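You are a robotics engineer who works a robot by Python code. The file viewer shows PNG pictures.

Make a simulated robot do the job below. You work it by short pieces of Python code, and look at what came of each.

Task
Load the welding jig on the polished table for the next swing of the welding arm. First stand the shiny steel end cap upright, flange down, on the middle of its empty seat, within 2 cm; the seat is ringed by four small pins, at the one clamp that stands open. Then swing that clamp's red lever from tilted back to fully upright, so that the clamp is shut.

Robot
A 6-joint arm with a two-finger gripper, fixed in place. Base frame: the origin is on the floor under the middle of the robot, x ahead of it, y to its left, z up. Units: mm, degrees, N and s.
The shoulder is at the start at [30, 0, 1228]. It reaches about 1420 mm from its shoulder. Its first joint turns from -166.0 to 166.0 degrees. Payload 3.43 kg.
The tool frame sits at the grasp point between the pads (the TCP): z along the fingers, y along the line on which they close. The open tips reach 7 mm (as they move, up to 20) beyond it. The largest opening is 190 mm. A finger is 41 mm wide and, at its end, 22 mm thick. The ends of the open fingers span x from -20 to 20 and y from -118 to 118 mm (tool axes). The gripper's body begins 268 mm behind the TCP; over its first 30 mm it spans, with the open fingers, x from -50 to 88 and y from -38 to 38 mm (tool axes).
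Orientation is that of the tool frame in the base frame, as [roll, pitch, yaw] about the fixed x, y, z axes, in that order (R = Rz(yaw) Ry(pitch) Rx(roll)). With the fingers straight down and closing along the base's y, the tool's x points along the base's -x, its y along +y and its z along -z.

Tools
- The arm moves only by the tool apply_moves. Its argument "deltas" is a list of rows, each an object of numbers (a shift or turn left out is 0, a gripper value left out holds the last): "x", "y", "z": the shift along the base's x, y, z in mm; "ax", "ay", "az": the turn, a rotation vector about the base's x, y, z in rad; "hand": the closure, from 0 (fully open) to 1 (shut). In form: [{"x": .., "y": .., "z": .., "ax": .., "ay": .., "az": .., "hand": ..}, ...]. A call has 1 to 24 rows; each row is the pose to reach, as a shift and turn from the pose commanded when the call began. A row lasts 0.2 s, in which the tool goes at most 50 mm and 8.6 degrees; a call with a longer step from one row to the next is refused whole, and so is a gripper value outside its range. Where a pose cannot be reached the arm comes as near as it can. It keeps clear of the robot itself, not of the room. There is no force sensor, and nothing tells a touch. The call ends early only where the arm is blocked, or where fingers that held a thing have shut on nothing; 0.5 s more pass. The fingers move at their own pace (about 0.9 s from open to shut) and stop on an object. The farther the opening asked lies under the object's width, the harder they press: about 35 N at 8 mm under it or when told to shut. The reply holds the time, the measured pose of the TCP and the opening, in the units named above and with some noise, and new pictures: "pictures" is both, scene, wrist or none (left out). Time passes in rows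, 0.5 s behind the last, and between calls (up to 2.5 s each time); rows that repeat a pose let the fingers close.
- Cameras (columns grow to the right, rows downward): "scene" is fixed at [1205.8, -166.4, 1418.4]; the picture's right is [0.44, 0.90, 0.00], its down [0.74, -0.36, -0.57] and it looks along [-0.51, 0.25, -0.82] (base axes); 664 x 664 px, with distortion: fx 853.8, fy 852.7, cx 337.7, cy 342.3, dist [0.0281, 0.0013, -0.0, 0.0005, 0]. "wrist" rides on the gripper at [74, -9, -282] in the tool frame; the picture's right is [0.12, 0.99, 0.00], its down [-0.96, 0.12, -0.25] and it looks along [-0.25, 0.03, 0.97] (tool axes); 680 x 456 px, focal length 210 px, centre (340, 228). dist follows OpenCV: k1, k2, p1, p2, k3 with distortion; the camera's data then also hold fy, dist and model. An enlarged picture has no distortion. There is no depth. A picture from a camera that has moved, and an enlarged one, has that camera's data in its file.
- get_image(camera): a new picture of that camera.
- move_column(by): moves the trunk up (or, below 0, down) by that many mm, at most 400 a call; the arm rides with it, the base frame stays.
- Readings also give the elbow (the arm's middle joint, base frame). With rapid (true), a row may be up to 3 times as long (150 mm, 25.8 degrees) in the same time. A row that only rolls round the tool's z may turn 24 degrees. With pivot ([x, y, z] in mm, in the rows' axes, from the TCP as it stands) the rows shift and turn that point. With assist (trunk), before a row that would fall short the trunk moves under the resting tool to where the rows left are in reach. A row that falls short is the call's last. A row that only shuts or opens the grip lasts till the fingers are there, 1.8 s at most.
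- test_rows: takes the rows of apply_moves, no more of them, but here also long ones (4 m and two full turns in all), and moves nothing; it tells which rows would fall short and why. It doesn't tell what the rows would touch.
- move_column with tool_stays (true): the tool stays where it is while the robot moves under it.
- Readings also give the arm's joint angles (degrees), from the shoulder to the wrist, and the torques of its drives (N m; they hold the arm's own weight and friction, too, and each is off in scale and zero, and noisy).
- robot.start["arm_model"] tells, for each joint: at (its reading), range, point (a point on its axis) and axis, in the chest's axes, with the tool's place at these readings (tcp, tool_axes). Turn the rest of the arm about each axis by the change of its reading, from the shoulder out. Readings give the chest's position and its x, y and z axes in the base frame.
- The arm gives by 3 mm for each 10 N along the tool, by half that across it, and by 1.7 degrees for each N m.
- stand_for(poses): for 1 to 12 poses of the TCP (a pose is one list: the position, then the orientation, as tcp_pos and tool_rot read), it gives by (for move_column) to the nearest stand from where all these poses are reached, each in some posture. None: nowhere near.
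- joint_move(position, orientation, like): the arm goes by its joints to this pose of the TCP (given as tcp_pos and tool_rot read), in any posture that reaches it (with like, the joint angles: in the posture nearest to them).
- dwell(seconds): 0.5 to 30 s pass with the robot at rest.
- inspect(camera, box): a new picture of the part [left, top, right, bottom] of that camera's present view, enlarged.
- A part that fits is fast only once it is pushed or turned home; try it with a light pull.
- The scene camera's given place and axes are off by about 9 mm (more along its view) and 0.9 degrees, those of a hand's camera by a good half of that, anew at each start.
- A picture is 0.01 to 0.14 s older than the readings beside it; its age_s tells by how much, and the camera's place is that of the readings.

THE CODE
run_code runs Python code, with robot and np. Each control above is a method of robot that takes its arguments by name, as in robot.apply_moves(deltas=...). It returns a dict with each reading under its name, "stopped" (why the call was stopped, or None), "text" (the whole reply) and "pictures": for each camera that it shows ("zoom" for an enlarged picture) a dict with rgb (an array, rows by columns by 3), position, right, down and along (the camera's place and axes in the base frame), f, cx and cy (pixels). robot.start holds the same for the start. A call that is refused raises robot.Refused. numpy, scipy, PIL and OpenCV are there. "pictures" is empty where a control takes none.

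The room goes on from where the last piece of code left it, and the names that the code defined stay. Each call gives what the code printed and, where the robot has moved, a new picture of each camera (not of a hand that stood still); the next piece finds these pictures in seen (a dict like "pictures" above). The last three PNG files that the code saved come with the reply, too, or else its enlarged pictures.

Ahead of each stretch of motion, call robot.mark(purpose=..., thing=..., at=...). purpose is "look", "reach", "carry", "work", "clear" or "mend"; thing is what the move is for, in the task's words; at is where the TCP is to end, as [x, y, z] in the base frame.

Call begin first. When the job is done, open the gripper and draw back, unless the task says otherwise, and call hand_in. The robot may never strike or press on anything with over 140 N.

Request:
begin()

```text
The code runs in /workdir/runs/start0.
t: 0.0
tcp_pos: [757.1, -169.3, 929.6]
tool_rot: [179.9, -0.1, -180.0]
opening: 190.0
joint angles: [13.1, 41.7, 0.0, 94.0, 0.0, 44.3, -13.1]
joint torques: [-3.16, -40.74, -0.8, -15.79, -0.03, -0.35, 0.75]
elbow: [436.7, -91.1, 1626.3]
trunk travel left (down, up): [-205.0, 235.0]
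chest position: [1.1, -0.8, 1226.7]
chest axes: [[1.0, 0.0002, -0.001], [-0.0002, 1.0, 0.0], [0.001, 0.0, 1.0]]
at 0 s; pictures: scene, wrist
```

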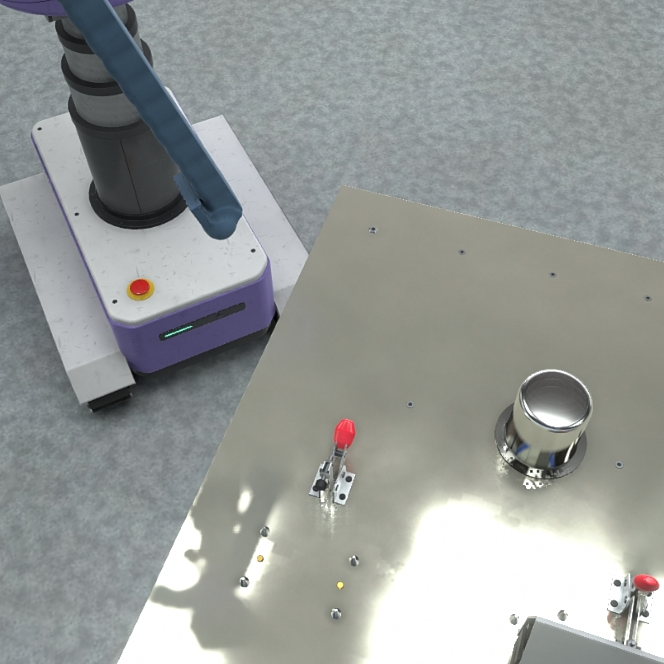

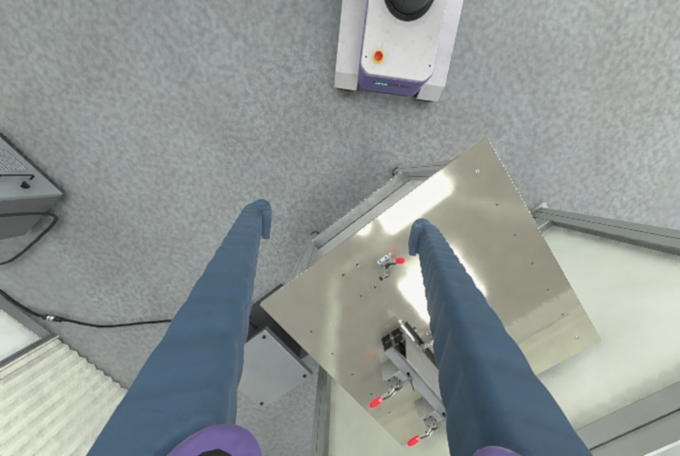

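```python
import json
from PIL import Image
s=robot.start
print(s.keys())
print(s['text'])
print(s['arm_model'])
for k,p in s['pictures'].items():
    print(k,{a:(b if a!='rgb' else b.shape) for a,b in p.items()})
Z={}
def zoom(cam,box,name):
    r=robot.inspect(camera=cam,box=box)
    p=r['pictures']['zoom']
    Z[name]=p
    Image.fromarray(p['rgb']).save(name+'.png')
    print(name,{a:(b if a!='rgb' else b.shape) for a,b in p.items()})
    return p
zoom('scene',[470,350,620,500],'cap0')
zoom('scene',[270,400,400,530],'clamp0')
zoom('scene',[220,490,380,650],'seat0')
```

```text
dict_keys(['stopped', 'text', 't', 'tcp_pos', 'tool_rot', 'opening', 'joint angles', 'joint torques', 'elbow', 'trunk travel left (down, up)', 'chest position', 'chest axes', 'pictures', 'arm_model'])
t: 0.0
tcp_pos: [757.1, -169.3, 929.6]
tool_rot: [179.9, -0.1, -180.0]
opening: 190.0
joint angles: [13.1, 41.7, 0.0, 94.0, 0.0, 44.3, -13.1]
joint torques: [-3.16, -40.74, -0.8, -15.79, -0.03, -0.35, 0.75]
elbow: [436.7, -91.1, 1626.3]
trunk travel left (down, up): [-205.0, 235.0]
chest position: [1.1, -0.8, 1226.7]
chest axes: [[1.0, 0.0002, -0.001], [-0.0002, 1.0, 0.0], [0.001, 0.0, 1.0]]
{'at': [13.06, 41.7, 0.0, 94.05, 0.0, 44.25, -13.07], 'range': [[-164.0, 164.0], [-84.0, 118.0], [0.0, 0.0], [2.0, 147.0], [-164.0, 164.0], [-115.0, 115.0], [-172.0, 172.0]], 'point': [[29.0, 0.0, -176.5], [28.8, 0.0, 1.5], [139.5, -25.7, 129.3], [430.5, -93.2, 397.6], [555.5, -122.2, 330.5], [754.5, -168.3, 121.3], [754.6, -168.3, 51.3]], 'axis': [[0.001, 0.0, -1.0], [0.2259, 0.9742, 0.0002], [0.0, 0.0, 0.0], [0.2259, 0.9742, 0.0002], [0.6805, -0.1577, -0.7156], [0.2259, 0.9742, 0.0002], [0.001, -0.0001, -1.0]], 'slides': [False, False, False, False, False, False, False], 'tcp': [754.9, -168.3, -293.7], 'tool_axes':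 [[-1.0, -0.0003, -0.001], [-0.0003, 1.0, -0.0001], [0.001, -0.0001, -1.0]]}
scene {'position': array([1205.8, -166.4, 1418.4]), 'right': array([0.4382, 0.8989, 0.    ]), 'down': array([ 0.7368, -0.3591, -0.5728]), 'along': array([-0.5149,  0.251 , -0.8197]), 'f': 853.8, 'cx': 337.7, 'cy': 342.3, 'fy': 852.7, 'dist': array([ 0.0281,  0.0013, -0.    ,  0.0005,  0.    ]), 'model': 'radial', 'age_s': 0.034, 'rgb': (664, 664, 3)}
wrist {'position': array([ 684. , -177.1, 1212. ]), 'right': array([-1.213e-01,  9.926e-01, -9.000e-04]), 'down': array([0.9619, 0.1177, 0.2471]), 'along': array([ 0.2454,  0.0291, -0.969 ]), 'f': 210.3, 'cx': 340.0, 'cy': 228.0, 'age_s': 0.025, 'rgb': (456, 680, 3)}
cap0 {'position': array([1205.8, -166.4, 1418.4]), 'right': array([0.4382, 0.8989, 0.    ]), 'down': array([ 0.7368, -0.3591, -0.5728]), 'along': array([-0.5149,  0.251 , -0.8197]), 'f': 3780.6, 'cx': -583.2, 'cy': -34.0, 'age_s': 0.034, 'rgb': (664, 664, 3)}
clamp0 {'position': array([1205.8, -166.4, 1418.4]), 'right': array([0.4382, 0.8989, 0.    ]), 'down': array([ 0.7368, -0.3591, -0.5728]), 'along': array([-0.5149,  0.251 , -0.8197]), 'f': 4362.7, 'cx': 345.8, 'cy': -295.1, 'age_s': 0.034, 'rgb': (664, 664, 3)}
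seat0 {'position': array([1205.8, -166.4, 1418.4]), 'right': array([0.4382, 0.8989, 0.    ]), 'down': array([ 0.7368, -0.3591, -0.5728]), 'along': array([-0.5149,  0.251 , -0.8197]), 'f': 3546.8, 'cx': 488.4, 'cy': -612.6, 'age_s': 0.034, 'rgb': (664, 664, 3)}
at 0 s; pictures: cap0.png, clamp0.png, seat0.png
```

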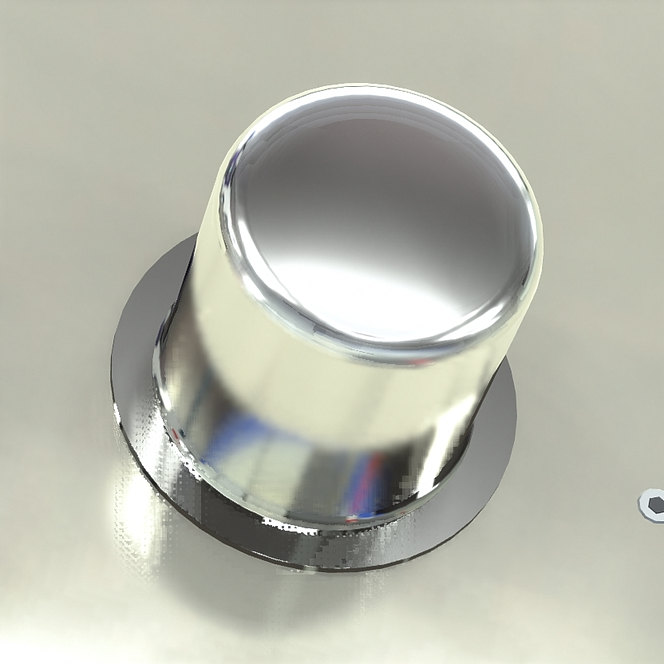

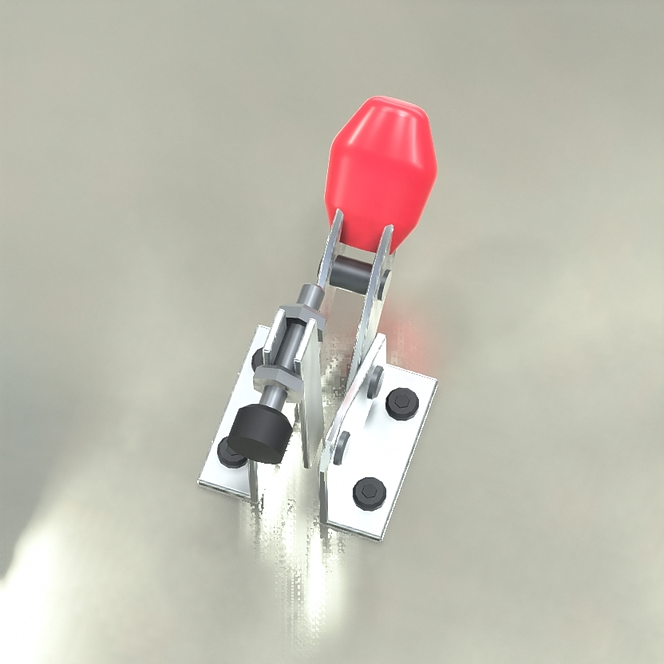

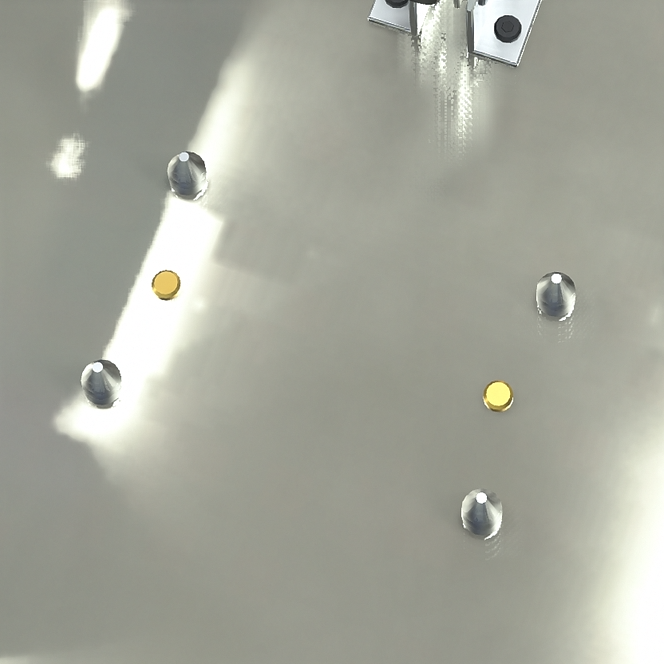

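```python
zoom('wrist',[320,225,440,305],'w_seat0')
zoom('wrist',[350,310,470,456],'w_other0')
zoom('scene',[500,500,664,664],'other0')
```

```text
w_seat0 {'position': array([ 684. , -177.1, 1212. ]), 'right': array([-1.213e-01,  9.926e-01, -9.000e-04]), 'down': array([0.9619, 0.1177, 0.2471]), 'along': array([ 0.2454,  0.0291, -0.969 ]), 'f': 1191.8, 'cx': 113.3, 'cy': 18.3, 'age_s': 0.025, 'rgb': (456, 680, 3)}
w_other0 {'position': array([ 684. , -177.1, 1212. ]), 'right': array([-1.213e-01,  9.926e-01, -9.000e-04]), 'down': array([0.9619, 0.1177, 0.2471]), 'along': array([ 0.2454,  0.0291, -0.969 ]), 'f': 656.9, 'cx': 121.4, 'cy': -256.1, 'age_s': 0.025, 'rgb': (456, 680, 3)}
other0 {'position': array([1205.8, -166.4, 1418.4]), 'right': array([0.4382, 0.8989, 0.    ]), 'down': array([ 0.7368, -0.3591, -0.5728]), 'along': array([-0.5149,  0.251 , -0.8197]), 'f': 3470.0, 'cx': -655.4, 'cy': -638.3, 'age_s': 0.034, 'rgb': (664, 664, 3)}
at 0 s; pictures: w_seat0.png, w_other0.png, other0.png
```

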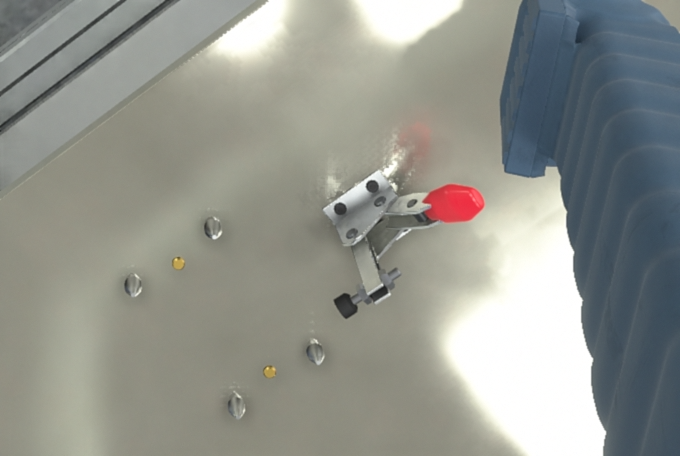

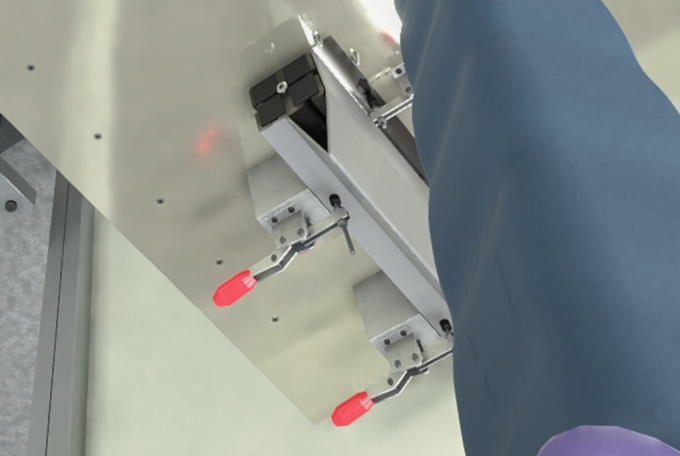

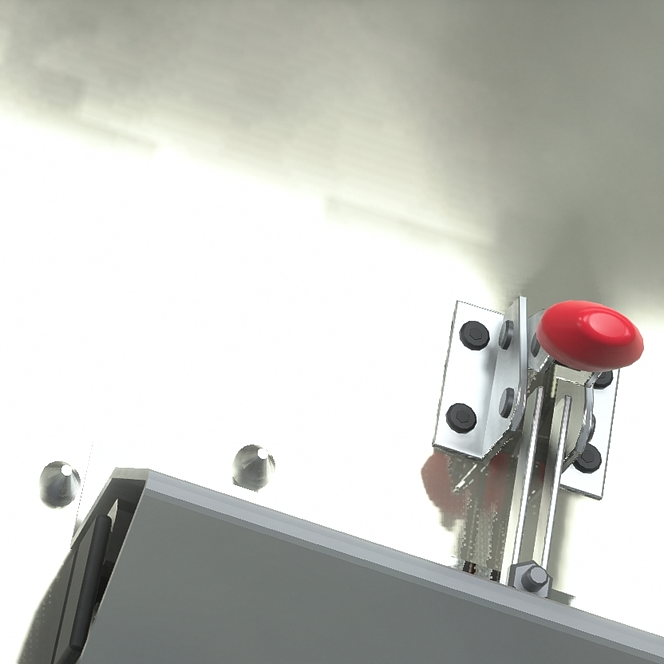

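```python
import cv2
from scipy.spatial.transform import Rotation as Rot
from scipy.optimize import least_squares
np.set_printoptions(precision=1,suppress=True)
def ray(p,uv):
    u,v=uv
    if 'dist' in p:
        K=np.array([[p['f'],0,p['cx']],[0,p['fy'],p['cy']],[0,0,1]])
        x,y=cv2.undistortPoints(np.array([[[u,v]]],float),K,np.array(p['dist']))[0,0]
    else:
        x=(u-p['cx'])/p['f'];y=(v-p['cy'])/p['f']
    d=p['along']+x*p['right']+y*p['down']
    return np.array(p['position'],float),d/np.linalg.norm(d)
def tri(*obs):
    A=np.zeros((3,3));b=np.zeros(3);rs=[]
    for p,uv in obs:
        o,d=ray(p,uv);M=np.eye(3)-np.outer(d,d);A+=M;b+=M@o;rs.append((o,M))
    X=np.linalg.solve(A,b)
    return X,[round(float(np.linalg.norm(M@(X-o))),1) for o,M in rs]
def onz(p,uv,z):
    o,d=ray(p,uv);return o+d*(z-o[2])/d[2]
def proj(p,X):
    X=np.atleast_2d(X)-p['position']
    x=X@p['right']/(X@p['along']);y=X@p['down']/(X@p['along'])
    if 'dist' in p:
        k1,k2,p1,p2,k3=p['dist'];r2=x*x+y*y;g=1+k1*r2+k2*r2*r2
        x,y=x*g+2*p1*x*y+p2*(r2+2*x*x),y*g+p1*(r2+2*y*y)+2*p2*x*y
    return np.c_[p['cx']+p['f']*x,p['cy']+p.get('fy',p['f'])*y]
S0=s['pictures']['scene'];W0=s['pictures']['wrist']
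pairs={'A':((Z['seat0'],(166,284)),(Z['w_seat0'],(178,263))),
'B':((Z['seat0'],(498,395)),(Z['w_seat0'],(269.5,371.5))),
'P1':((Z['seat0'],(184,157)),(Z['w_seat0'],(214,236))),
'P2':((Z['seat0'],(98,367)),(Z['w_seat0'],(134,293))),
'P3':((Z['seat0'],(556,278)),(Z['w_seat0'],(318,362))),
'P4':((Z['seat0'],(481,497)),(Z['w_seat0'],(238,416))),
'boltFL':((Z['clamp0'],(231,451)),(Z['w_seat0'],(340,209))),
'cornerFL':((Z['clamp0'],(197,483)),(Z['w_seat0'],(323,210))),
'tip':((Z['clamp0'],(397,104)),(Z['w_seat0'],(482,203))),
'pad':((Z['clamp0'],(260,434)),(Z['w_seat0'],(345,305))),
'tcorner':((S0,(343,185)),(W0,(487,137))),
'screw':((S0,(373,230)),(W0,(477.5,171))),
'screw2':((S0,(462,252)),(W0,(496.5,204))),
'screw3':((S0,(553,274)),(W0,(515,235))),
'estop':((S0,(140,287)),(W0,(378.5,56.5))),
}
for k,v in pairs.items(): print(k,*tri(*v))
```

```text
A [ 929.7 -112.1  694.8] [4.6, 4.6]
B [981.9 -59.7 693.7] [5.0, 5.0]
P1 [909.5 -98.6 704.9] [4.7, 4.7]
P2 [ 943.2 -131.9  703.7] [4.2, 4.2]
P3 [968.2 -39.7 704. ] [5.2, 5.2]
P4 [1002.   -73.3  703.1] [4.8, 4.8]
boltFL [892.2 -41.1 697.6] [4.9, 4.9]
cornerFL [894.3 -48.6 695.9] [4.7, 4.7]
tip [864.1   6.4 742.2] [4.4, 4.4]
pad [914.3 -44.8 749.9] [4.9, 4.9]
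tcorner [560.3 150.  701.3] [7.2, 7.2]
screw [635.4 151.  698.1] [6.7, 6.7]
screw2 [706.  224.9 693.8] [8.4, 8.4]
screw3 [777.9 296.2 695.1] [8.8, 8.8]
estop [230.6 -76.6 267.7] [7.8, 7.8]
at 0 s; pictures: none, as the robot has not moved
```

```python
def circfit(P):
    P=np.array(P)[:,:2]
    r=least_squares(lambda c:np.linalg.norm(P-c[:2],axis=1)-c[2],[*P.mean(0),40]);return r.x,r.fun
fl=[(197,233),(160,259),(130,297),(113,345),(111,385),(120,430),(150,485),(200,531),(260,560),(330,570),(400,559),(460,526),(500,479),(516,425),(514,385),(507,357)]
for z in (685,695,705):
    c,e=circfit([onz(Z['cap0'],q,z) for q in fl]);print(z,c,e)
top=[(360,84),(300,95),(250,130),(222,180),(430,95),(490,135),(528,185),(542,240),(535,285)]
for z in (750,760,770,780,790):
    c,e=circfit([onz(Z['cap0'],q,z) for q in top]);print(z,c,e)
zoom('scene',[150,140,270,260],'finger0')
zoom('wrist',[220,180,460,280],'w_finger0')
Image.fromarray(W0['rgb']).resize((1360,912),Image.LANCZOS).save('w0.png')
```

```text
685 [932.7 185.2  44.2] [ 0.2 -0.2 -0.5 -0.5 -0.3  0.1  0.7  0.8  0.6 -0.2 -0.7 -0.9 -0.3  0.2
  0.4  0.7]
695 [936.4 180.4  43.6] [ 0.2 -0.2 -0.4 -0.5 -0.3  0.1  0.7  0.8  0.6 -0.2 -0.7 -0.9 -0.3  0.2
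  0.4  0.7]
705 [940.1 175.6  43. ] [ 0.2 -0.2 -0.4 -0.5 -0.3  0.1  0.6  0.8  0.6 -0.2 -0.7 -0.9 -0.3  0.2
  0.4  0.7]
750 [929.9 189.3  32.8] [ 0.  -0.1 -0.4  0.2  0.6 -0.2 -0.3 -0.2  0.3]
760 [934.  184.   32.3] [ 0.  -0.1 -0.4  0.2  0.6 -0.2 -0.3 -0.2  0.3]
770 [938.1 178.6  31.8] [ 0.  -0.1 -0.4  0.2  0.6 -0.2 -0.3 -0.2  0.3]
780 [942.3 173.3  31.3] [ 0.  -0.1 -0.4  0.2  0.6 -0.2 -0.3 -0.2  0.3]
790 [946.4 168.   30.8] [ 0.  -0.1 -0.4  0.2  0.6 -0.2 -0.3 -0.2  0.3]
finger0 {'position': array([1205.8, -166.4, 1418.4]), 'right': array([0.4, 0.9, 0. ]), 'down': array([ 0.7, -0.4, -0.6]), 'along': array([-0.5,  0.3, -0.8]), 'f': 4725.0, 'cx': 1037.6, 'cy': 1119.2, 'age_s': 0.034, 'rgb': (664, 664, 3)}
w_finger0 {'position': array([ 684. , -177.1, 1212. ]), 'right': array([-0.1,  1. , -0. ]), 'down': array([1. , 0.1, 0.2]), 'along': array([ 0.2,  0. , -1. ]), 'f': 595.9, 'cx': 340.0, 'cy': 222.3, 'age_s': 0.025, 'rgb': (456, 680, 3)}
at 0 s; pictures: finger0.png, w_finger0.png, w0.png
```

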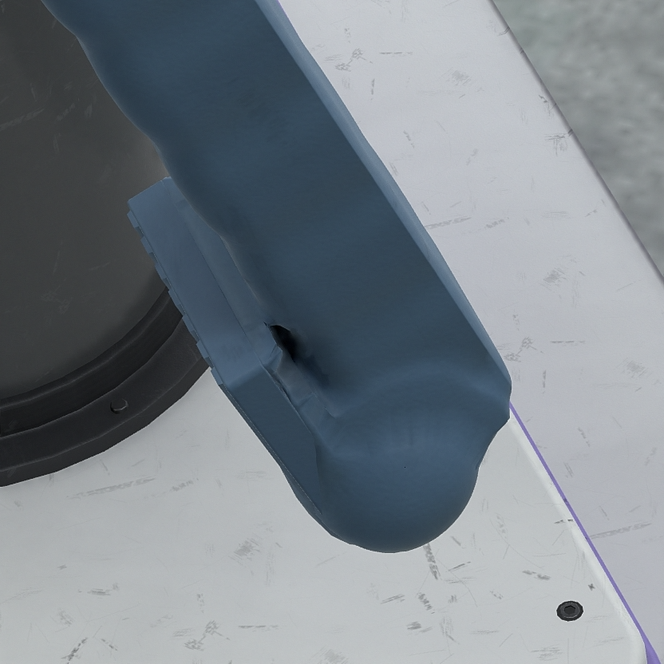

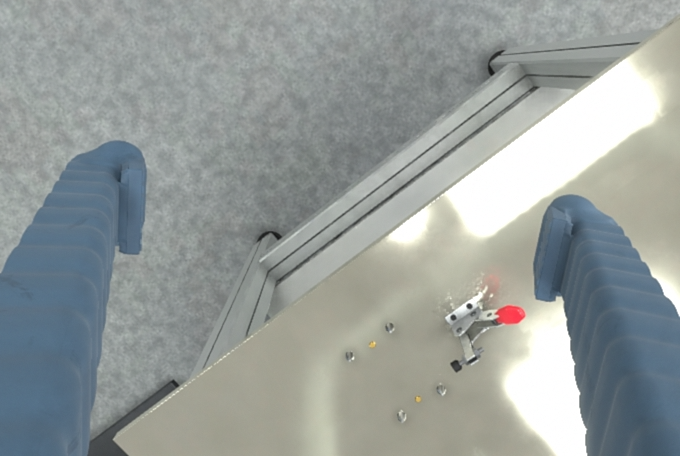

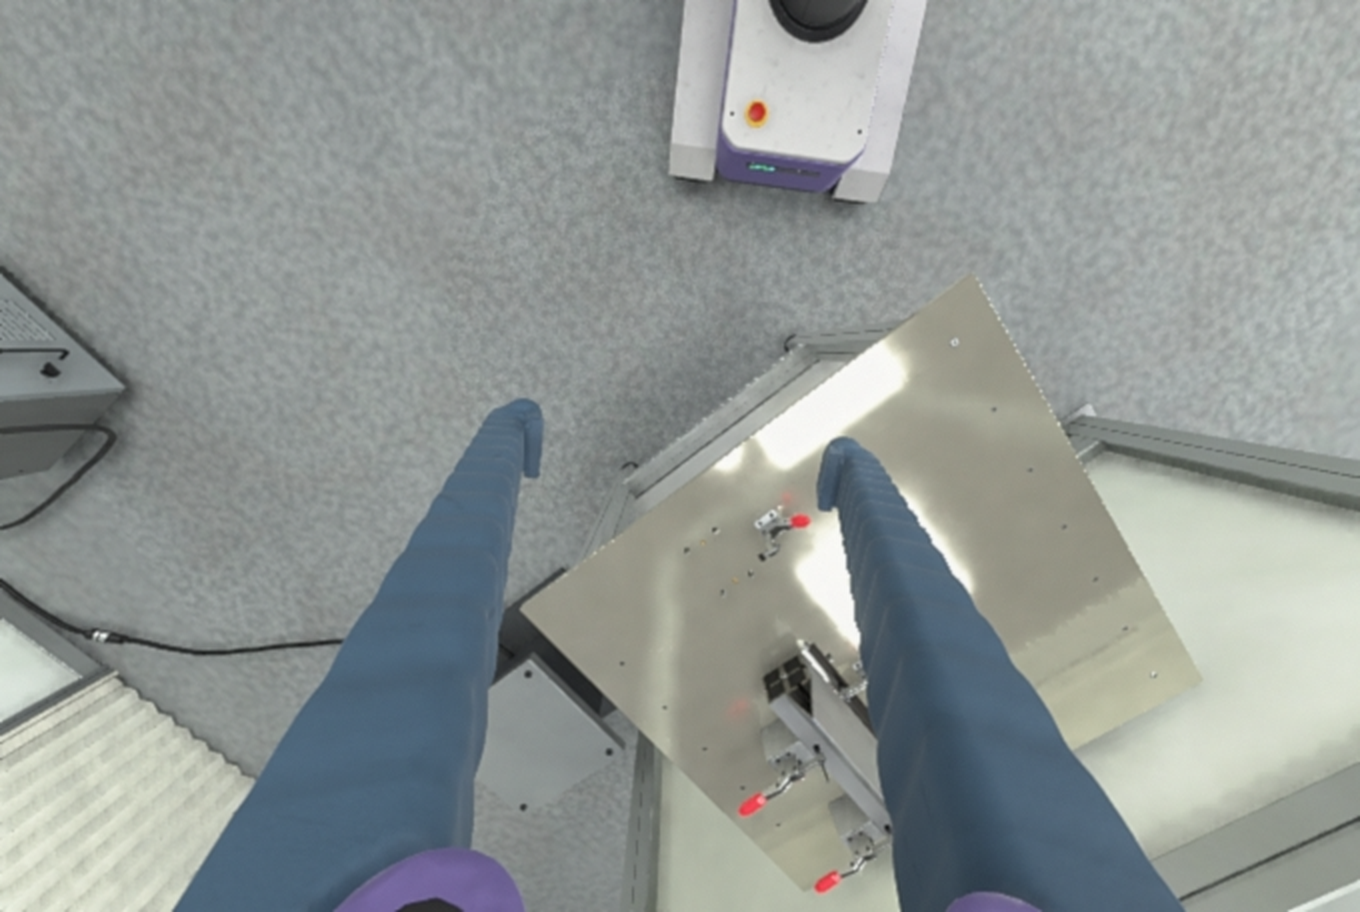

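```python
def zoom(cam,box,name,save=True):
    r=robot.inspect(camera=cam,box=[int(round(b)) for b in box])
    p=r['pictures']['zoom'];p['cam']=cam
    p['tcp']=r.get('tcp_pos');p['rot']=r.get('tool_rot')
    Z[name]=p
    if save: Image.fromarray(p['rgb']).save(name+'.png')
    return p
p=zoom('wrist',[425,125,595,239],'w_scr0')
print(p['tcp'],p['rot'],p['position'])
zoom('wrist',[352,238,428,289],'w_clamp0')
zoom('scene',[320,160,490,330],'s_scr0')
print(onz(S0,(646,583),790),onz(S0,(618,595),698),onz(S0,(537,617),790),onz(S0,(514,619),700))
print(robot.stand_for(poses=[[937,180,850,180,0,135],[937,180,740,180,0,135],[956,-86,850,180,0,135],[956,-86,740,180,0,135],[850,20,740,180,0,135]])['text'])
print(robot.test_rows(deltas=[dict(x=180,y=349,z=-80,az=-0.785),dict(x=180,y=349,z=-190,az=-0.785),dict(x=199,y=83,z=-80,az=-0.785),dict(x=199,y=83,z=-190,az=-0.785)])['text'])
```

```text
None None [ 684.  -177.1 1212. ]
[1109.   136.6  790. ] [1093.   153.2  698. ] [1095.    49.4  790. ] [1072.2   62.2  700. ]
by: 0.0
every row is in reach
at 0 s; pictures: scene, wrist, w_scr0.png, w_clamp0.png, s_scr0.png
```

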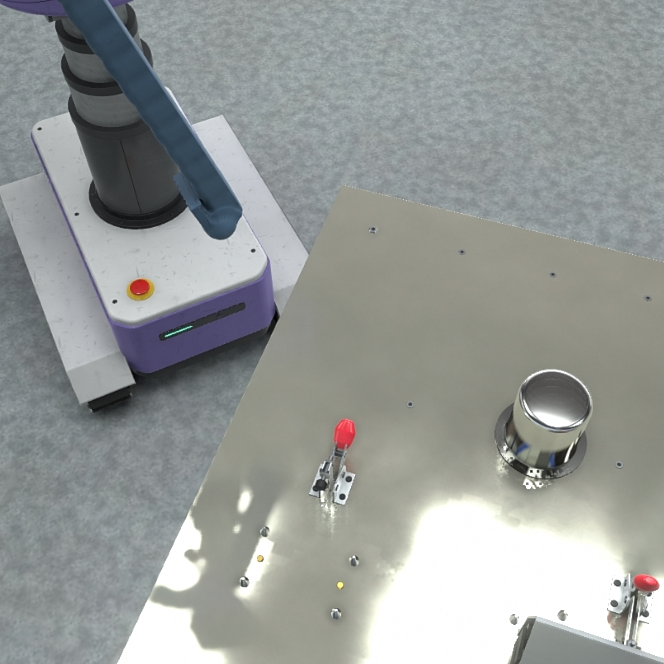

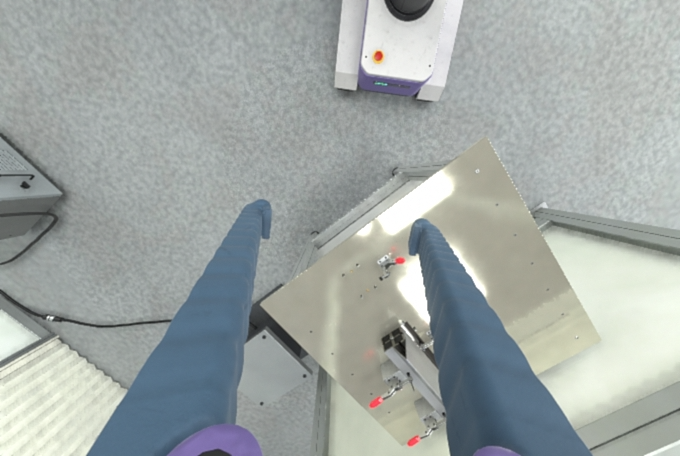

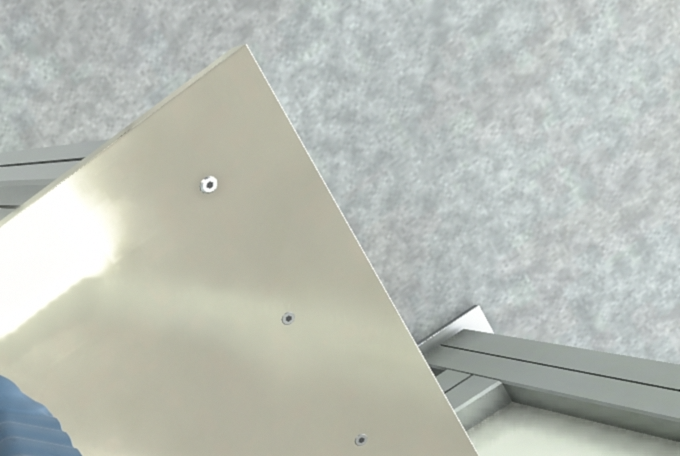

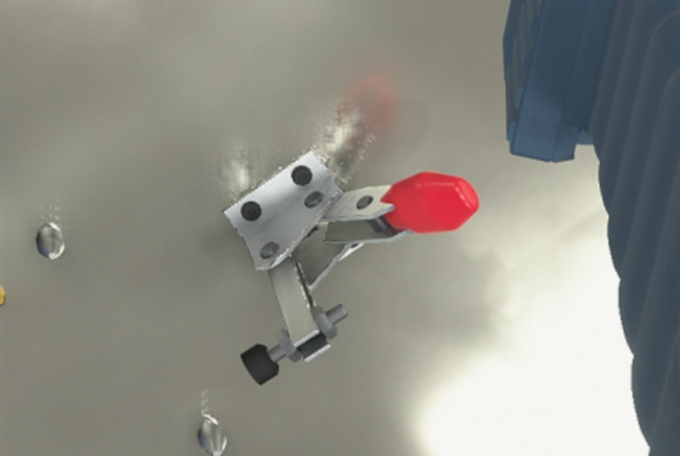

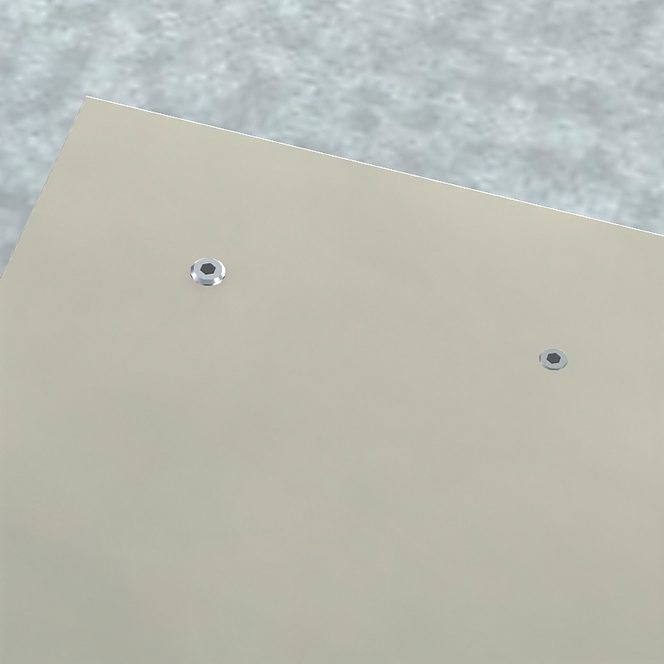

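```python
cmd=np.array([757.1,-169.3,929.6]); cmdR=Rot.from_euler('xyz',[180,0,180],degrees=True); cmdH=0.0
LOG=[]
def ease(t): return t*t*(3-2*t)
def send(P,Rs=None,H=None,**kw):
    global cmd,cmdR,cmdH
    rows=[]
    for i,p in enumerate(P):
        d=np.array(p)-cmd
        row=dict(x=float(d[0]),y=float(d[1]),z=float(d[2]))
        if Rs is not None:
            a=(Rs[i]*cmdR.inv()).as_rotvec();row.update(ax=float(a[0]),ay=float(a[1]),az=float(a[2]))
        if H is not None: row['hand']=float(H[i])
        rows.append(row)
    r=robot.apply_moves(deltas=rows,**kw)
    cmd=np.array(P[-1],float)
    if Rs is not None: cmdR=Rs[-1]
    if H is not None: cmdH=H[-1]
    LOG.append(r);print(r['text']);print('stopped',r['stopped'],'cmd',cmd)
    return r
def line(to,n,R=None,h=None,**kw):
    ts=[ease((i+1)/n) for i in range(n)]
    P=[cmd+(np.array(to)-cmd)*t for t in ts]
    Rs=None if R is None else [Rot.from_rotvec((R*cmdR.inv()).as_rotvec()*t)*cmdR for t in ts]
    H=None if h is None else [cmdH+(h-cmdH)*t for t in ts]
    return send(P,Rs,H,**kw)
RG=Rot.from_euler('xyz',[180,0,135],degrees=True)
robot.mark(purpose='reach',thing='shiny steel end cap',at=[936,181,742])
r1=line([935,182,835],14,RG,0.35)
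```

```text
t: 4.0
tcp_pos: [934.0, 184.0, 837.1]
tool_rot: [-180.0, 0.1, 135.2]
opening: 123.8
joint angles: [-11.5, 63.5, 0.0, 58.1, -0.1, 58.3, 56.4]
joint torques: [-3.52, -51.98, -2.01, -17.36, 0.22, -0.56, 0.72]
elbow: [552.7, 107.2, 1439.8]
joints allow a turn about the tool's z of: [110.0, -220.0]
trunk travel left (down, up): [-205.0, 235.0]
chest position: [1.1, -0.8, 1226.7]
chest axes: [[1.0, 0.0001, -0.0009], [-0.0001, 1.0, 0.0], [0.0009, 0.0, 1.0]]
stopped None cmd [935. 182. 835.]
at 4 s; pictures: scene, wrist
```

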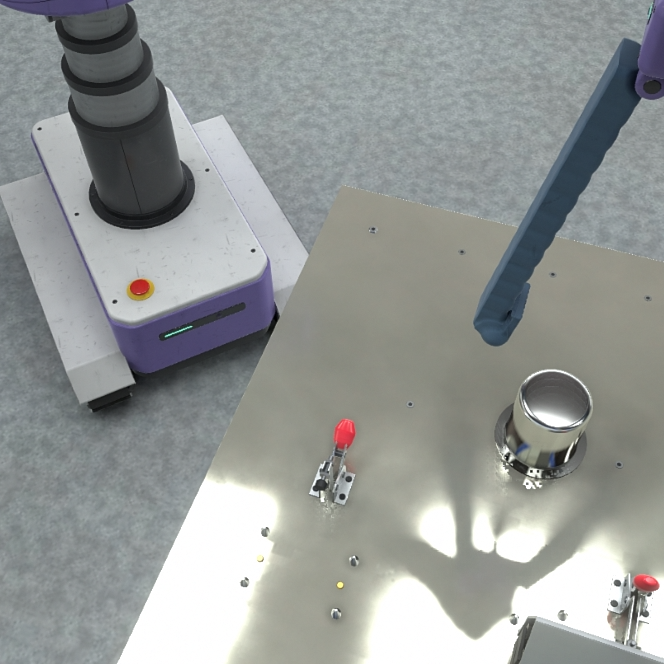

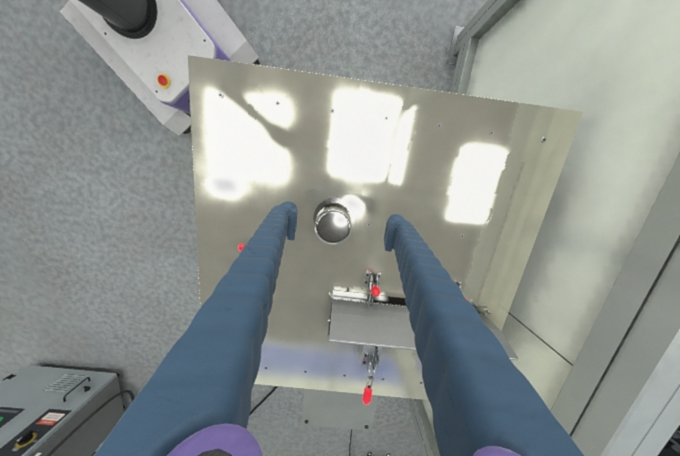

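```python
W1=seen['wrist'];S1=seen['scene']
print({a:b for a,b in W1.items() if a!='rgb'})
p=zoom('wrist',[280,180,400,260],'w_cap1');print(p['position'])
p=zoom('wrist',[170,40,350,160],'w_scr1');print(p['position'])
p=zoom('wrist',[300,250,420,330],'w_other1');print(p['position'])
```

```text
{'position': array([ 874.1,  229.3, 1119.5]), 'right': array([ 0.6,  0.8, -0. ]), 'down': array([ 0.8, -0.6,  0.2]), 'along': array([ 0.2, -0.2, -1. ]), 'f': 210.3, 'cx': 340.0, 'cy': 228.0, 'age_s': 0.014}
[ 874.1  229.3 1119.5]
[ 874.1  229.3 1119.5]
[ 874.1  229.3 1119.5]
at 4 s; pictures: w_cap1.png, w_scr1.png, w_other1.png
```

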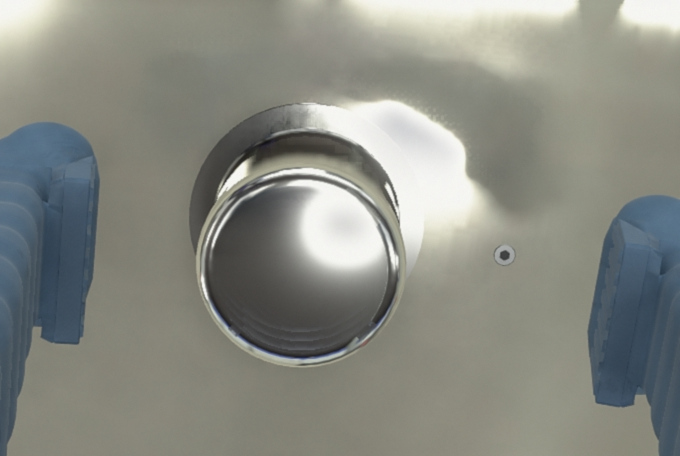

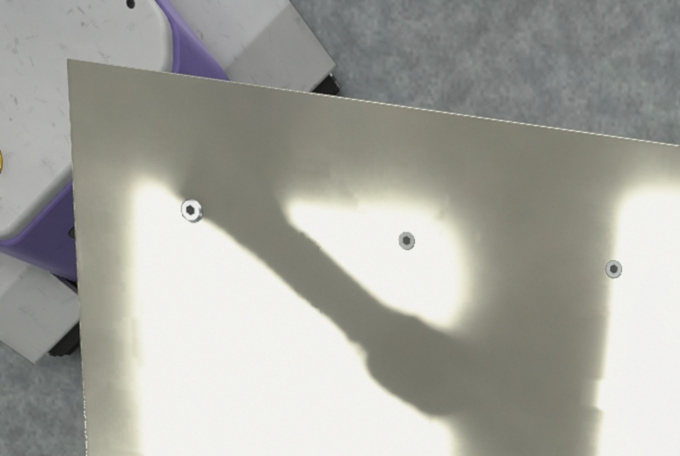

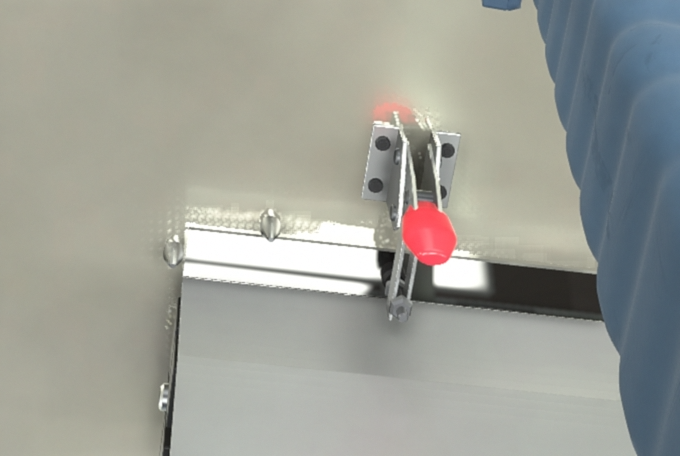

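```python
zoom('scene',[460,250,664,480],'s_scr1')
zoom('wrist',[120,20,270,140],'w_base1')
zoom('scene',[90,150,290,350],'s_base1')
```

```text
at 4 s; pictures: s_scr1.png, w_base1.png, s_base1.png
```

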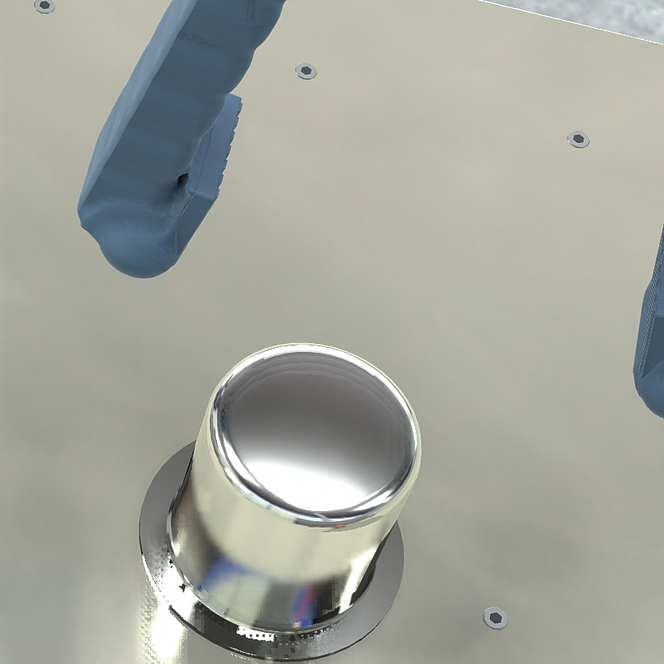

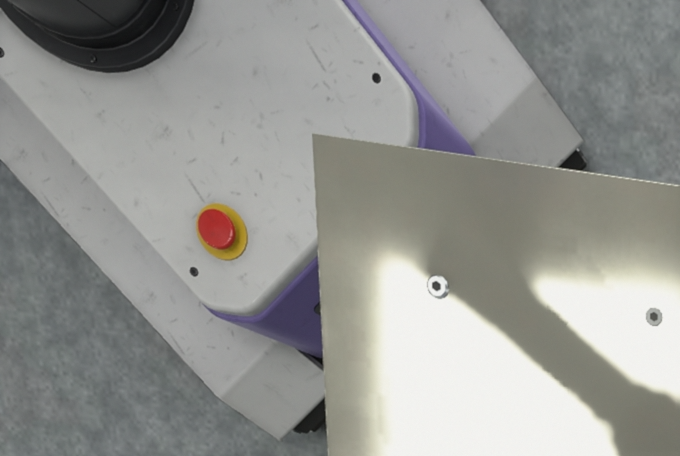

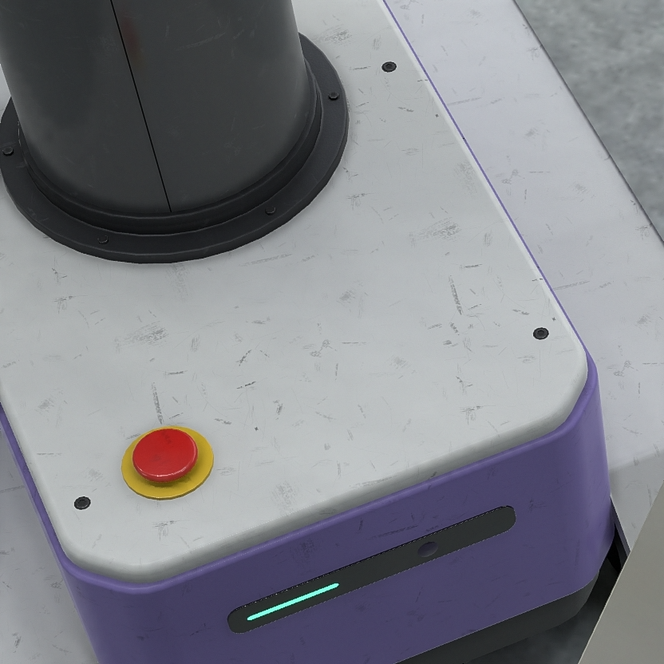

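```python
Z['S0']=S0;Z['W0']=W0;Z['W1']=W1
poses={0:(np.array(s['tcp_pos']),s['tool_rot']),1:(np.array(r1['tcp_pos']),r1['tool_rot'])}
wref={0:W0,1:W1}
def which(p):
    if np.allclose(p['position'],S0['position'],atol=1): return 'S'
    return min(wref,key=lambda k:np.linalg.norm(wref[k]['position']-p['position']))
OBS={
'A':[('seat0',166,284),('w_seat0',178,263.5)],
'B':[('seat0',498,395),('w_seat0',269.5,372)],
'boltFL':[('clamp0',231,450),('w_clamp0',251.5,212)],
'cornerFL':[('clamp0',197,482),('w_clamp0',223,212)],
'tc':[('s_scr0',86,96.5),('w_scr0',246,44.5),('w_scr1',67.5,59)],
's1':[('s_scr0',208,269),('w_scr0',209.5,185),('w_scr1',190.5,210)],
's2':[('s_scr0',553.5,358),('w_scr0',288.5,318.5),('w_scr1',406.5,240.5)],
's3':[('s_scr1',306,70.5),('w_scr0',361.5,440),('w_scr1',614,269)],
's5':[('s_scr1',496,618),('w_cap1',504.5,255.5)],
'ob1':[('other0',474.5,335),('w_other1',383,144)],
'ob2':[('other0',461,417),('w_other1',376,186)],
'oc1':[('other0',457,301),('w_other1',373.5,124.5)],
'bsR':[('s_base1',82.5,503),('w_base1',193.5,271.5),('W0',366,56.7)],
'bsL':[('s_base1',541,333),('w_base1',376,78),('W0',430,65.7)],
'estop':[('s_base1',165,454),('w_base1',214.5,227.5),('W0',378.7,55.5)],
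}
FING=[(1,'w_cap1',(79,343),(596,403),123.8),(0,'w_finger0',(140,253),(536,299),190)]
def corr(p,c):
    w=which(p);q=dict(p)
    M=np.c_[p['right'],p['down'],p['along']]
    d=c['S'] if w=='S' else c['W']+c.get(w,np.zeros(6))
    M2=M@Rot.from_rotvec(np.radians(d[3:])).as_matrix()
    q['position']=p['position']+M@d[:3];q['right'],q['down'],q['along']=M2.T
    return q
def BA(verbose=True,extra=None):
    names=list(OBS);ks=list(wref)
    X0=np.array([tri(*[(Z[n],(u,v)) for n,u,v in OBS[k]])[0] for k in names])
    nc=12+6*len(ks)
    def un(x):
        c={'S':x[:6],'W':x[6:12]}
        for i,k in enumerate(ks): c[k]=x[12+6*i:18+6*i]
        X=dict(zip(names,x[nc:nc+3*len(names)].reshape(-1,3)))
        F=x[nc+3*len(names):].reshape(-1,3)
        return c,X,F
    def f(x):
        c,X,F=un(x);r=[c['S']/np.array([5,5,8,.55,.55,.55]),c['W']/np.array([3,3,4,.3,.3,.3])]
        for k in ks: r.append(c[k]/np.array([.5,.5,.5,.06,.06,.06]))
        C={}
        for k in names:
            for n,u,v in OBS[k]:
                if n not in C: C[n]=corr(Z[n],c)
                r.append((proj(C[n],X[k])[0]-(u,v))/(0.6 if n in('W0','W1','S0') else 1.0))
        T=[X[k][2] for k in('s2','s3','s5')]+[X['tc'][2]+0.5]
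        r.append((np.array(T)-np.mean(T))/0.5)
        r.append([(X['A'][2]-X['B'][2])/.3,(X['A'][2]-np.mean(T)-0.5)/1,(X['bsR'][1]+X['bsL'][1])/3,(X['bsR'][0]-X['bsL'][0])/1,(X['bsR'][2]-X['bsL'][2])/1,(X['ob1'][2]-X['boltFL'][2])/.5,(X['ob2'][2]-X['boltFL'][2])/.5])
        for (k,n,a,b,op),ff in zip(FING,F):
            t,e=poses[k];R=Rot.from_euler('xyz',e,degrees=True);q=corr(Z[n],c)
            r.append((proj(q,t+R.apply([ff[0],-ff[1],ff[2]]))[0]-a)/2.5);r.append((proj(q,t+R.apply(ff))[0]-b)/2.5)
            r.append([(ff[1]-op/2-1)/2,(ff[0]-F[0][0])/0.5])
        if extra: r+=extra(X)
        return np.concatenate(r)
    x0=np.r_[np.zeros(nc),X0.ravel(),np.array([[12,q[4]/2,-25] for q in FING]).ravel()]
    R=least_squares(f,x0)
    c,X,F=un(R.x)
    sd=np.sqrt(np.diag(np.linalg.inv(R.jac.T@R.jac)));_,SX,_=un(sd)
    if verbose:
        print('cost',R.cost,len(R.fun)-len(x0),'max',np.abs(R.fun).max())
        for k in c: print(k,np.round(c[k],2).tolist())
        for k in X: print(k,X[k],SX[k])
        print(F)
    return c,X
cal,X=BA()
def Q(n): return corr(Z[n],cal)
zt=np.mean([X[k][2] for k in('s2','s3','s5')])-0.5
flw=[(300,103),(260,112),(225,134),(200,168),(190,210),(194,248),(423,232),(417,262)]
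topw=[(196,268),(205,312),(240,352),(300,367),(360,348),(395,311),(406,265)]
for z in (zt+1,zt+3,zt+5):
    print(z,circfit([onz(Q('cap0'),q,z) for q in fl])[0],*circfit([onz(Q('w_cap1'),q,z) for q in flw]))
for z in (zt+65,zt+70,zt+75,zt+80):
    print(z,circfit([onz(Q('cap0'),q,z) for q in top])[0],*circfit([onz(Q('w_cap1'),q,z) for q in topw]))
```

```text
cost 9.266447592586374 46 max 1.457055908311477
S [-4.75, -1.98, 11.66, -0.54, -0.38, 0.21]
W [-3.21, 0.65, -1.34, 0.04, 0.31, -0.12]
0 [-0.44, -0.14, -0.18, 0.02, -0.02, 0.01]
1 [0.35, 0.15, 0.16, -0.02, 0.03, -0.01]
A [ 928.7 -117.2  697.8] [1.7 0.7 4.2]
B [979.9 -65.5 697.8] [1.5 0.9 4.2]
boltFL [891.2 -47.  700.1] [1.9 0.8 4.1]
cornerFL [893.2 -54.6 697.9] [1.9 0.8 4.2]
tc [558. 143. 697.] [3.5 1.4 4.1]
s1 [636.1 143.3 698.8] [3.1 1.4 4.1]
s2 [707.3 215.1 697.5] [2.8 1.8 4.1]
s3 [777.4 285.6 697.4] [2.5 2.1 4.2]
s5 [991.1 213.3 697.6] [1.5 1.9 4.1]
ob1 [1080.5  144.2  700.1] [1.2 1.7 4.1]
ob2 [1093.3  131.4  700.1] [1.1 1.6 4.1]
oc1 [1072.6  146.   698.2] [1.2 1.7 4.1]
bsR [ 215.3 -130.4  226.8] [6.6 1.4 7.5]
bsL [214.7 130.5 227.2] [6.7 1.8 7.5]
estop [209.1 -81.6 234.1] [6.7 1.3 7.5]
[[-21.4  63.5  -8.1]
 [-21.4  95.2 -14.9]]
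698.0317094881125 [936.3 164.1  42.5] [936.5 164.3  42.6] [-0.1 -0.   0.2  0.2 -0.1 -0.1 -0.3  0.4]
700.0317094881125 [937.1 163.2  42.4] [936.2 164.6  42.4] [-0.1 -0.   0.2  0.2 -0.1 -0.1 -0.3  0.3]
702.0317094881125 [937.8 162.2  42.3] [935.9 164.9  42.2] [-0.1 -0.   0.2  0.2 -0.1 -0.1 -0.3  0.3]
762.0317094881125 [934.1 167.7  31.5] [937.2 162.7  32.7] [-0.5  0.3  0.7 -0.3 -0.5  0.1  0.3]
767.0317094881125 [936.1 165.1  31.3] [936.3 163.6  32.3] [-0.5  0.3  0.7 -0.3 -0.5  0.1  0.3]
772.0317094881125 [938.2 162.6  31.1] [935.4 164.5  31.8] [-0.5  0.3  0.7 -0.3 -0.5  0.1  0.3]
777.0317094881125 [940.2 160.   30.8] [934.5 165.4  31.4] [-0.5  0.3  0.6 -0.3 -0.5  0.1  0.3]
at 4 s; pictures: none, as the robot has not moved
```

```python
robot.mark(purpose='reach',thing='shiny steel end cap',at=[936.4,164.2,741])
r2=line([937,163.2,740],6)
```

```text
t: 5.5
tcp_pos: [936.0, 162.8, 741.1]
tool_rot: [-179.9, 0.0, 135.2]
opening: 123.8
joint angles: [-10.3, 69.7, 0.0, 57.6, -0.1, 52.7, 55.1]
joint torques: [-3.54, -54.81, -0.7, -16.18, 0.12, -0.47, 0.64]
elbow: [570.4, 98.5, 1382.2]
joints allow a turn about the tool's z of: [110.0, -220.0]
trunk travel left (down, up): [-205.0, 235.0]
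chest position: [1.6, -0.7, 1226.7]
chest axes: [[1.0, 0.0001, -0.0014], [-0.0001, 1.0, -0.0001], [0.0014, 0.0001, 1.0]]
stopped None cmd [937.  163.2 740. ]
at 6 s; pictures: scene, wrist
```

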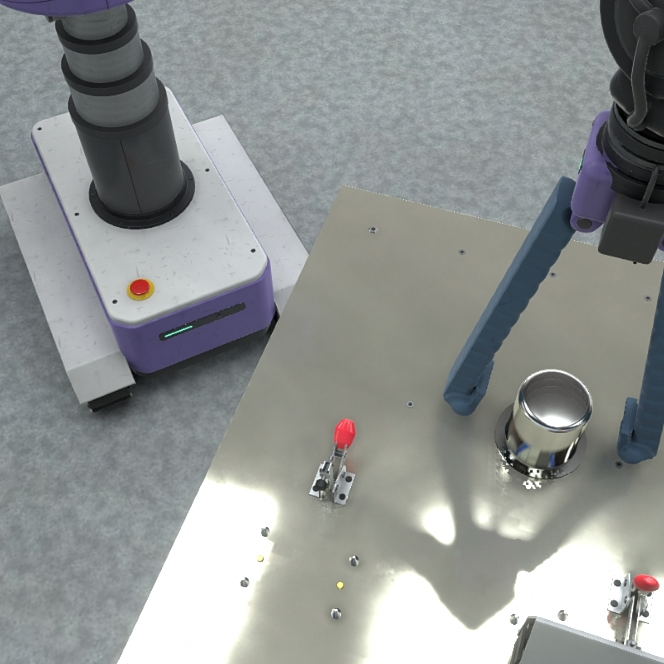

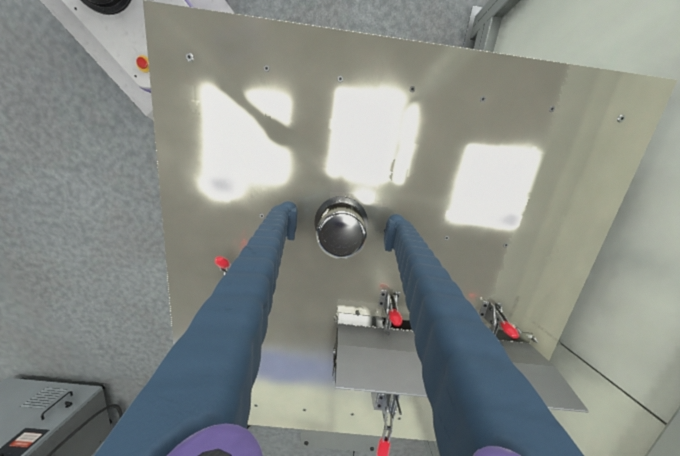

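```python
W2=seen['wrist'];Z['W2']=W2;wref[2]=W2;poses[2]=(np.array(r2['tcp_pos']),r2['tool_rot'])
print(W2['position'])
zoom('wrist',[280,185,400,265],'w_cap2')
zoom('wrist',[130,0,360,154],'w_scr2')
zoom('wrist',[320,265,440,345],'w_other2')
zoom('scene',[430,300,664,534],'s_cap2',False)
```

```text
[ 877.5  208.9 1023.7]
at 6 s; pictures: w_cap2.png, w_scr2.png, w_other2.png
```

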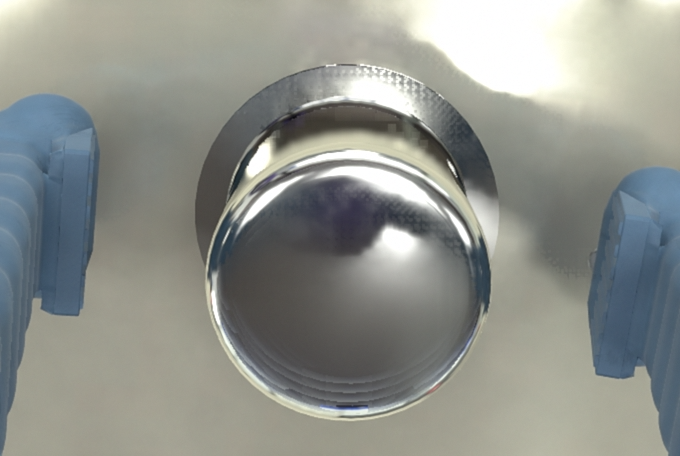

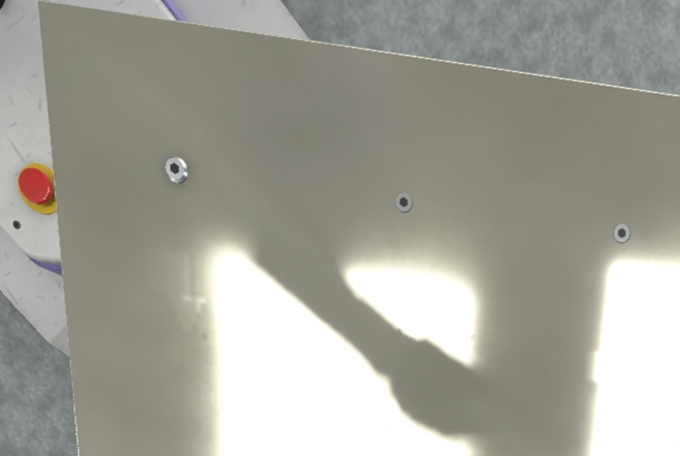

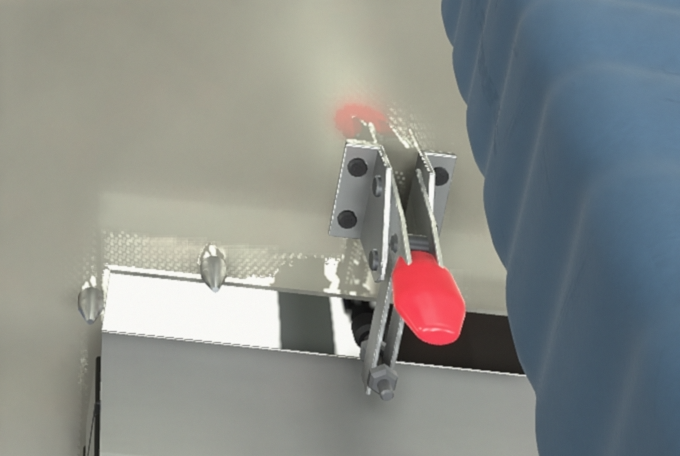

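```python
OBS['tc'].append(('w_scr2',39,1.5));OBS['s1'].append(('w_scr2',174.5,168));OBS['s2'].append(('w_scr2',403.7,202));OBS['s3'].append(('w_scr2',621.7,233))
OBS['bsR'].append(('w_scr2',16.5,225));OBS['estop'].append(('w_scr2',33.5,185))
OBS['ob1'].append(('w_other2',357.5,168.5));OBS['ob2'].append(('w_other2',347,220));OBS['oc1'].append(('w_other2',346.5,143.5))
cal,X=BA()
zt=np.mean([X[k][2] for k in('s2','s3','s5')])-0.5
flw2=[(348,64),(290,75),(240,107),(207,155),(195,210),(201,255),(410,77),(460,112),(490,163),(499,215),(494,250)]
for z in (zt+1,zt+3):
    print(z,circfit([onz(Q('cap0'),q,z) for q in fl])[0],circfit([onz(Q('w_cap1'),q,z) for q in flw])[0],*circfit([onz(Q('w_cap2'),q,z) for q in flw2]))
for k,v in {'P1':((184,157),(214,236)),'P2':((98,367),(134,293)),'P3':((556,278),(318,362)),'P4':((481,497),(238,416))}.items():
    print(k,*tri((Q('seat0'),v[0]),(Q('w_seat0'),v[1])))
print(tri((Q('clamp0'),(260,434)),(Q('w_clamp0'),(260,365))))
Image.fromarray(Z['s_cap2']['rgb']).save('s_cap2.png')
```

```text
cost 13.741697424505963 64 max 1.6085978917849924
S [-5.06, -2.1, 12.87, -0.59, -0.34, 0.27]
W [-2.82, 2.68, -0.62, -0.02, 0.27, -0.08]
0 [-0.5, -0.06, -0.22, 0.02, -0.01, 0.03]
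1 [-0.07, 0.47, -0.19, -0.06, 0.01, 0.0]
2 [0.49, -0.33, 0.4, 0.03, 0.02, -0.04]
A [ 930.  -117.4  701. ] [1.4 0.7 3.8]
B [981.  -66.1 701. ] [1.3 0.8 3.8]
boltFL [892.9 -47.6 703.4] [1.5 0.7 3.8]
cornerFL [894.9 -55.2 701.2] [1.5 0.7 3.8]
tc [562.1 141.7 699.9] [2.7 1.2 3.8]
s1 [639.5 141.9 701.8] [2.4 1.2 3.8]
s2 [710.4 213.1 700.5] [2.2 1.4 3.8]
s3 [780.2 283.1 700.4] [2.  1.7 3.8]
s5 [992.4 211.  700.6] [1.3 1.5 3.8]
ob1 [1081.3  142.1  703.4] [1.  1.4 3.8]
ob2 [1093.9  129.4  703.3] [1.  1.3 3.8]
oc1 [1073.5  144.   701.5] [1.1 1.4 3.8]
bsR [ 222.3 -129.8  233.4] [5.2 1.3 6.3]
bsL [221.9 129.2 233.7] [5.2 1.6 6.4]
estop [216.2 -81.4 241. ] [5.2 1.3 6.3]
[[-24.2  63.5  -8.7]
 [-24.1  95.3 -14.5]]
700.9922102342811 [938.  162.2  42.3] [938.2 162.4  42.3] [938.3 162.1  42.3] [-0.  -0.   0.  -0.  -0.   0.1  0.   0.1 -0.1 -0.   0. ]
702.9922102342811 [938.7 161.3  42.2] [937.9 162.7  42.1] [937.9 162.4  42.1] [-0.  -0.   0.  -0.  -0.   0.1  0.   0.1 -0.1 -0.   0. ]
P1 [ 910.1 -104.2  710.5] [0.2, 0.2]
P2 [ 943.1 -137.   709.9] [0.0, 0.0]
P3 [967.5 -46.5 710.7] [0.2, 0.2]
P4 [1000.7  -79.5  710.3] [0.2, 0.2]
(array([915. , -51.2, 755.8]), [0.1, 0.1])
at 6 s; pictures: s_cap2.png
```

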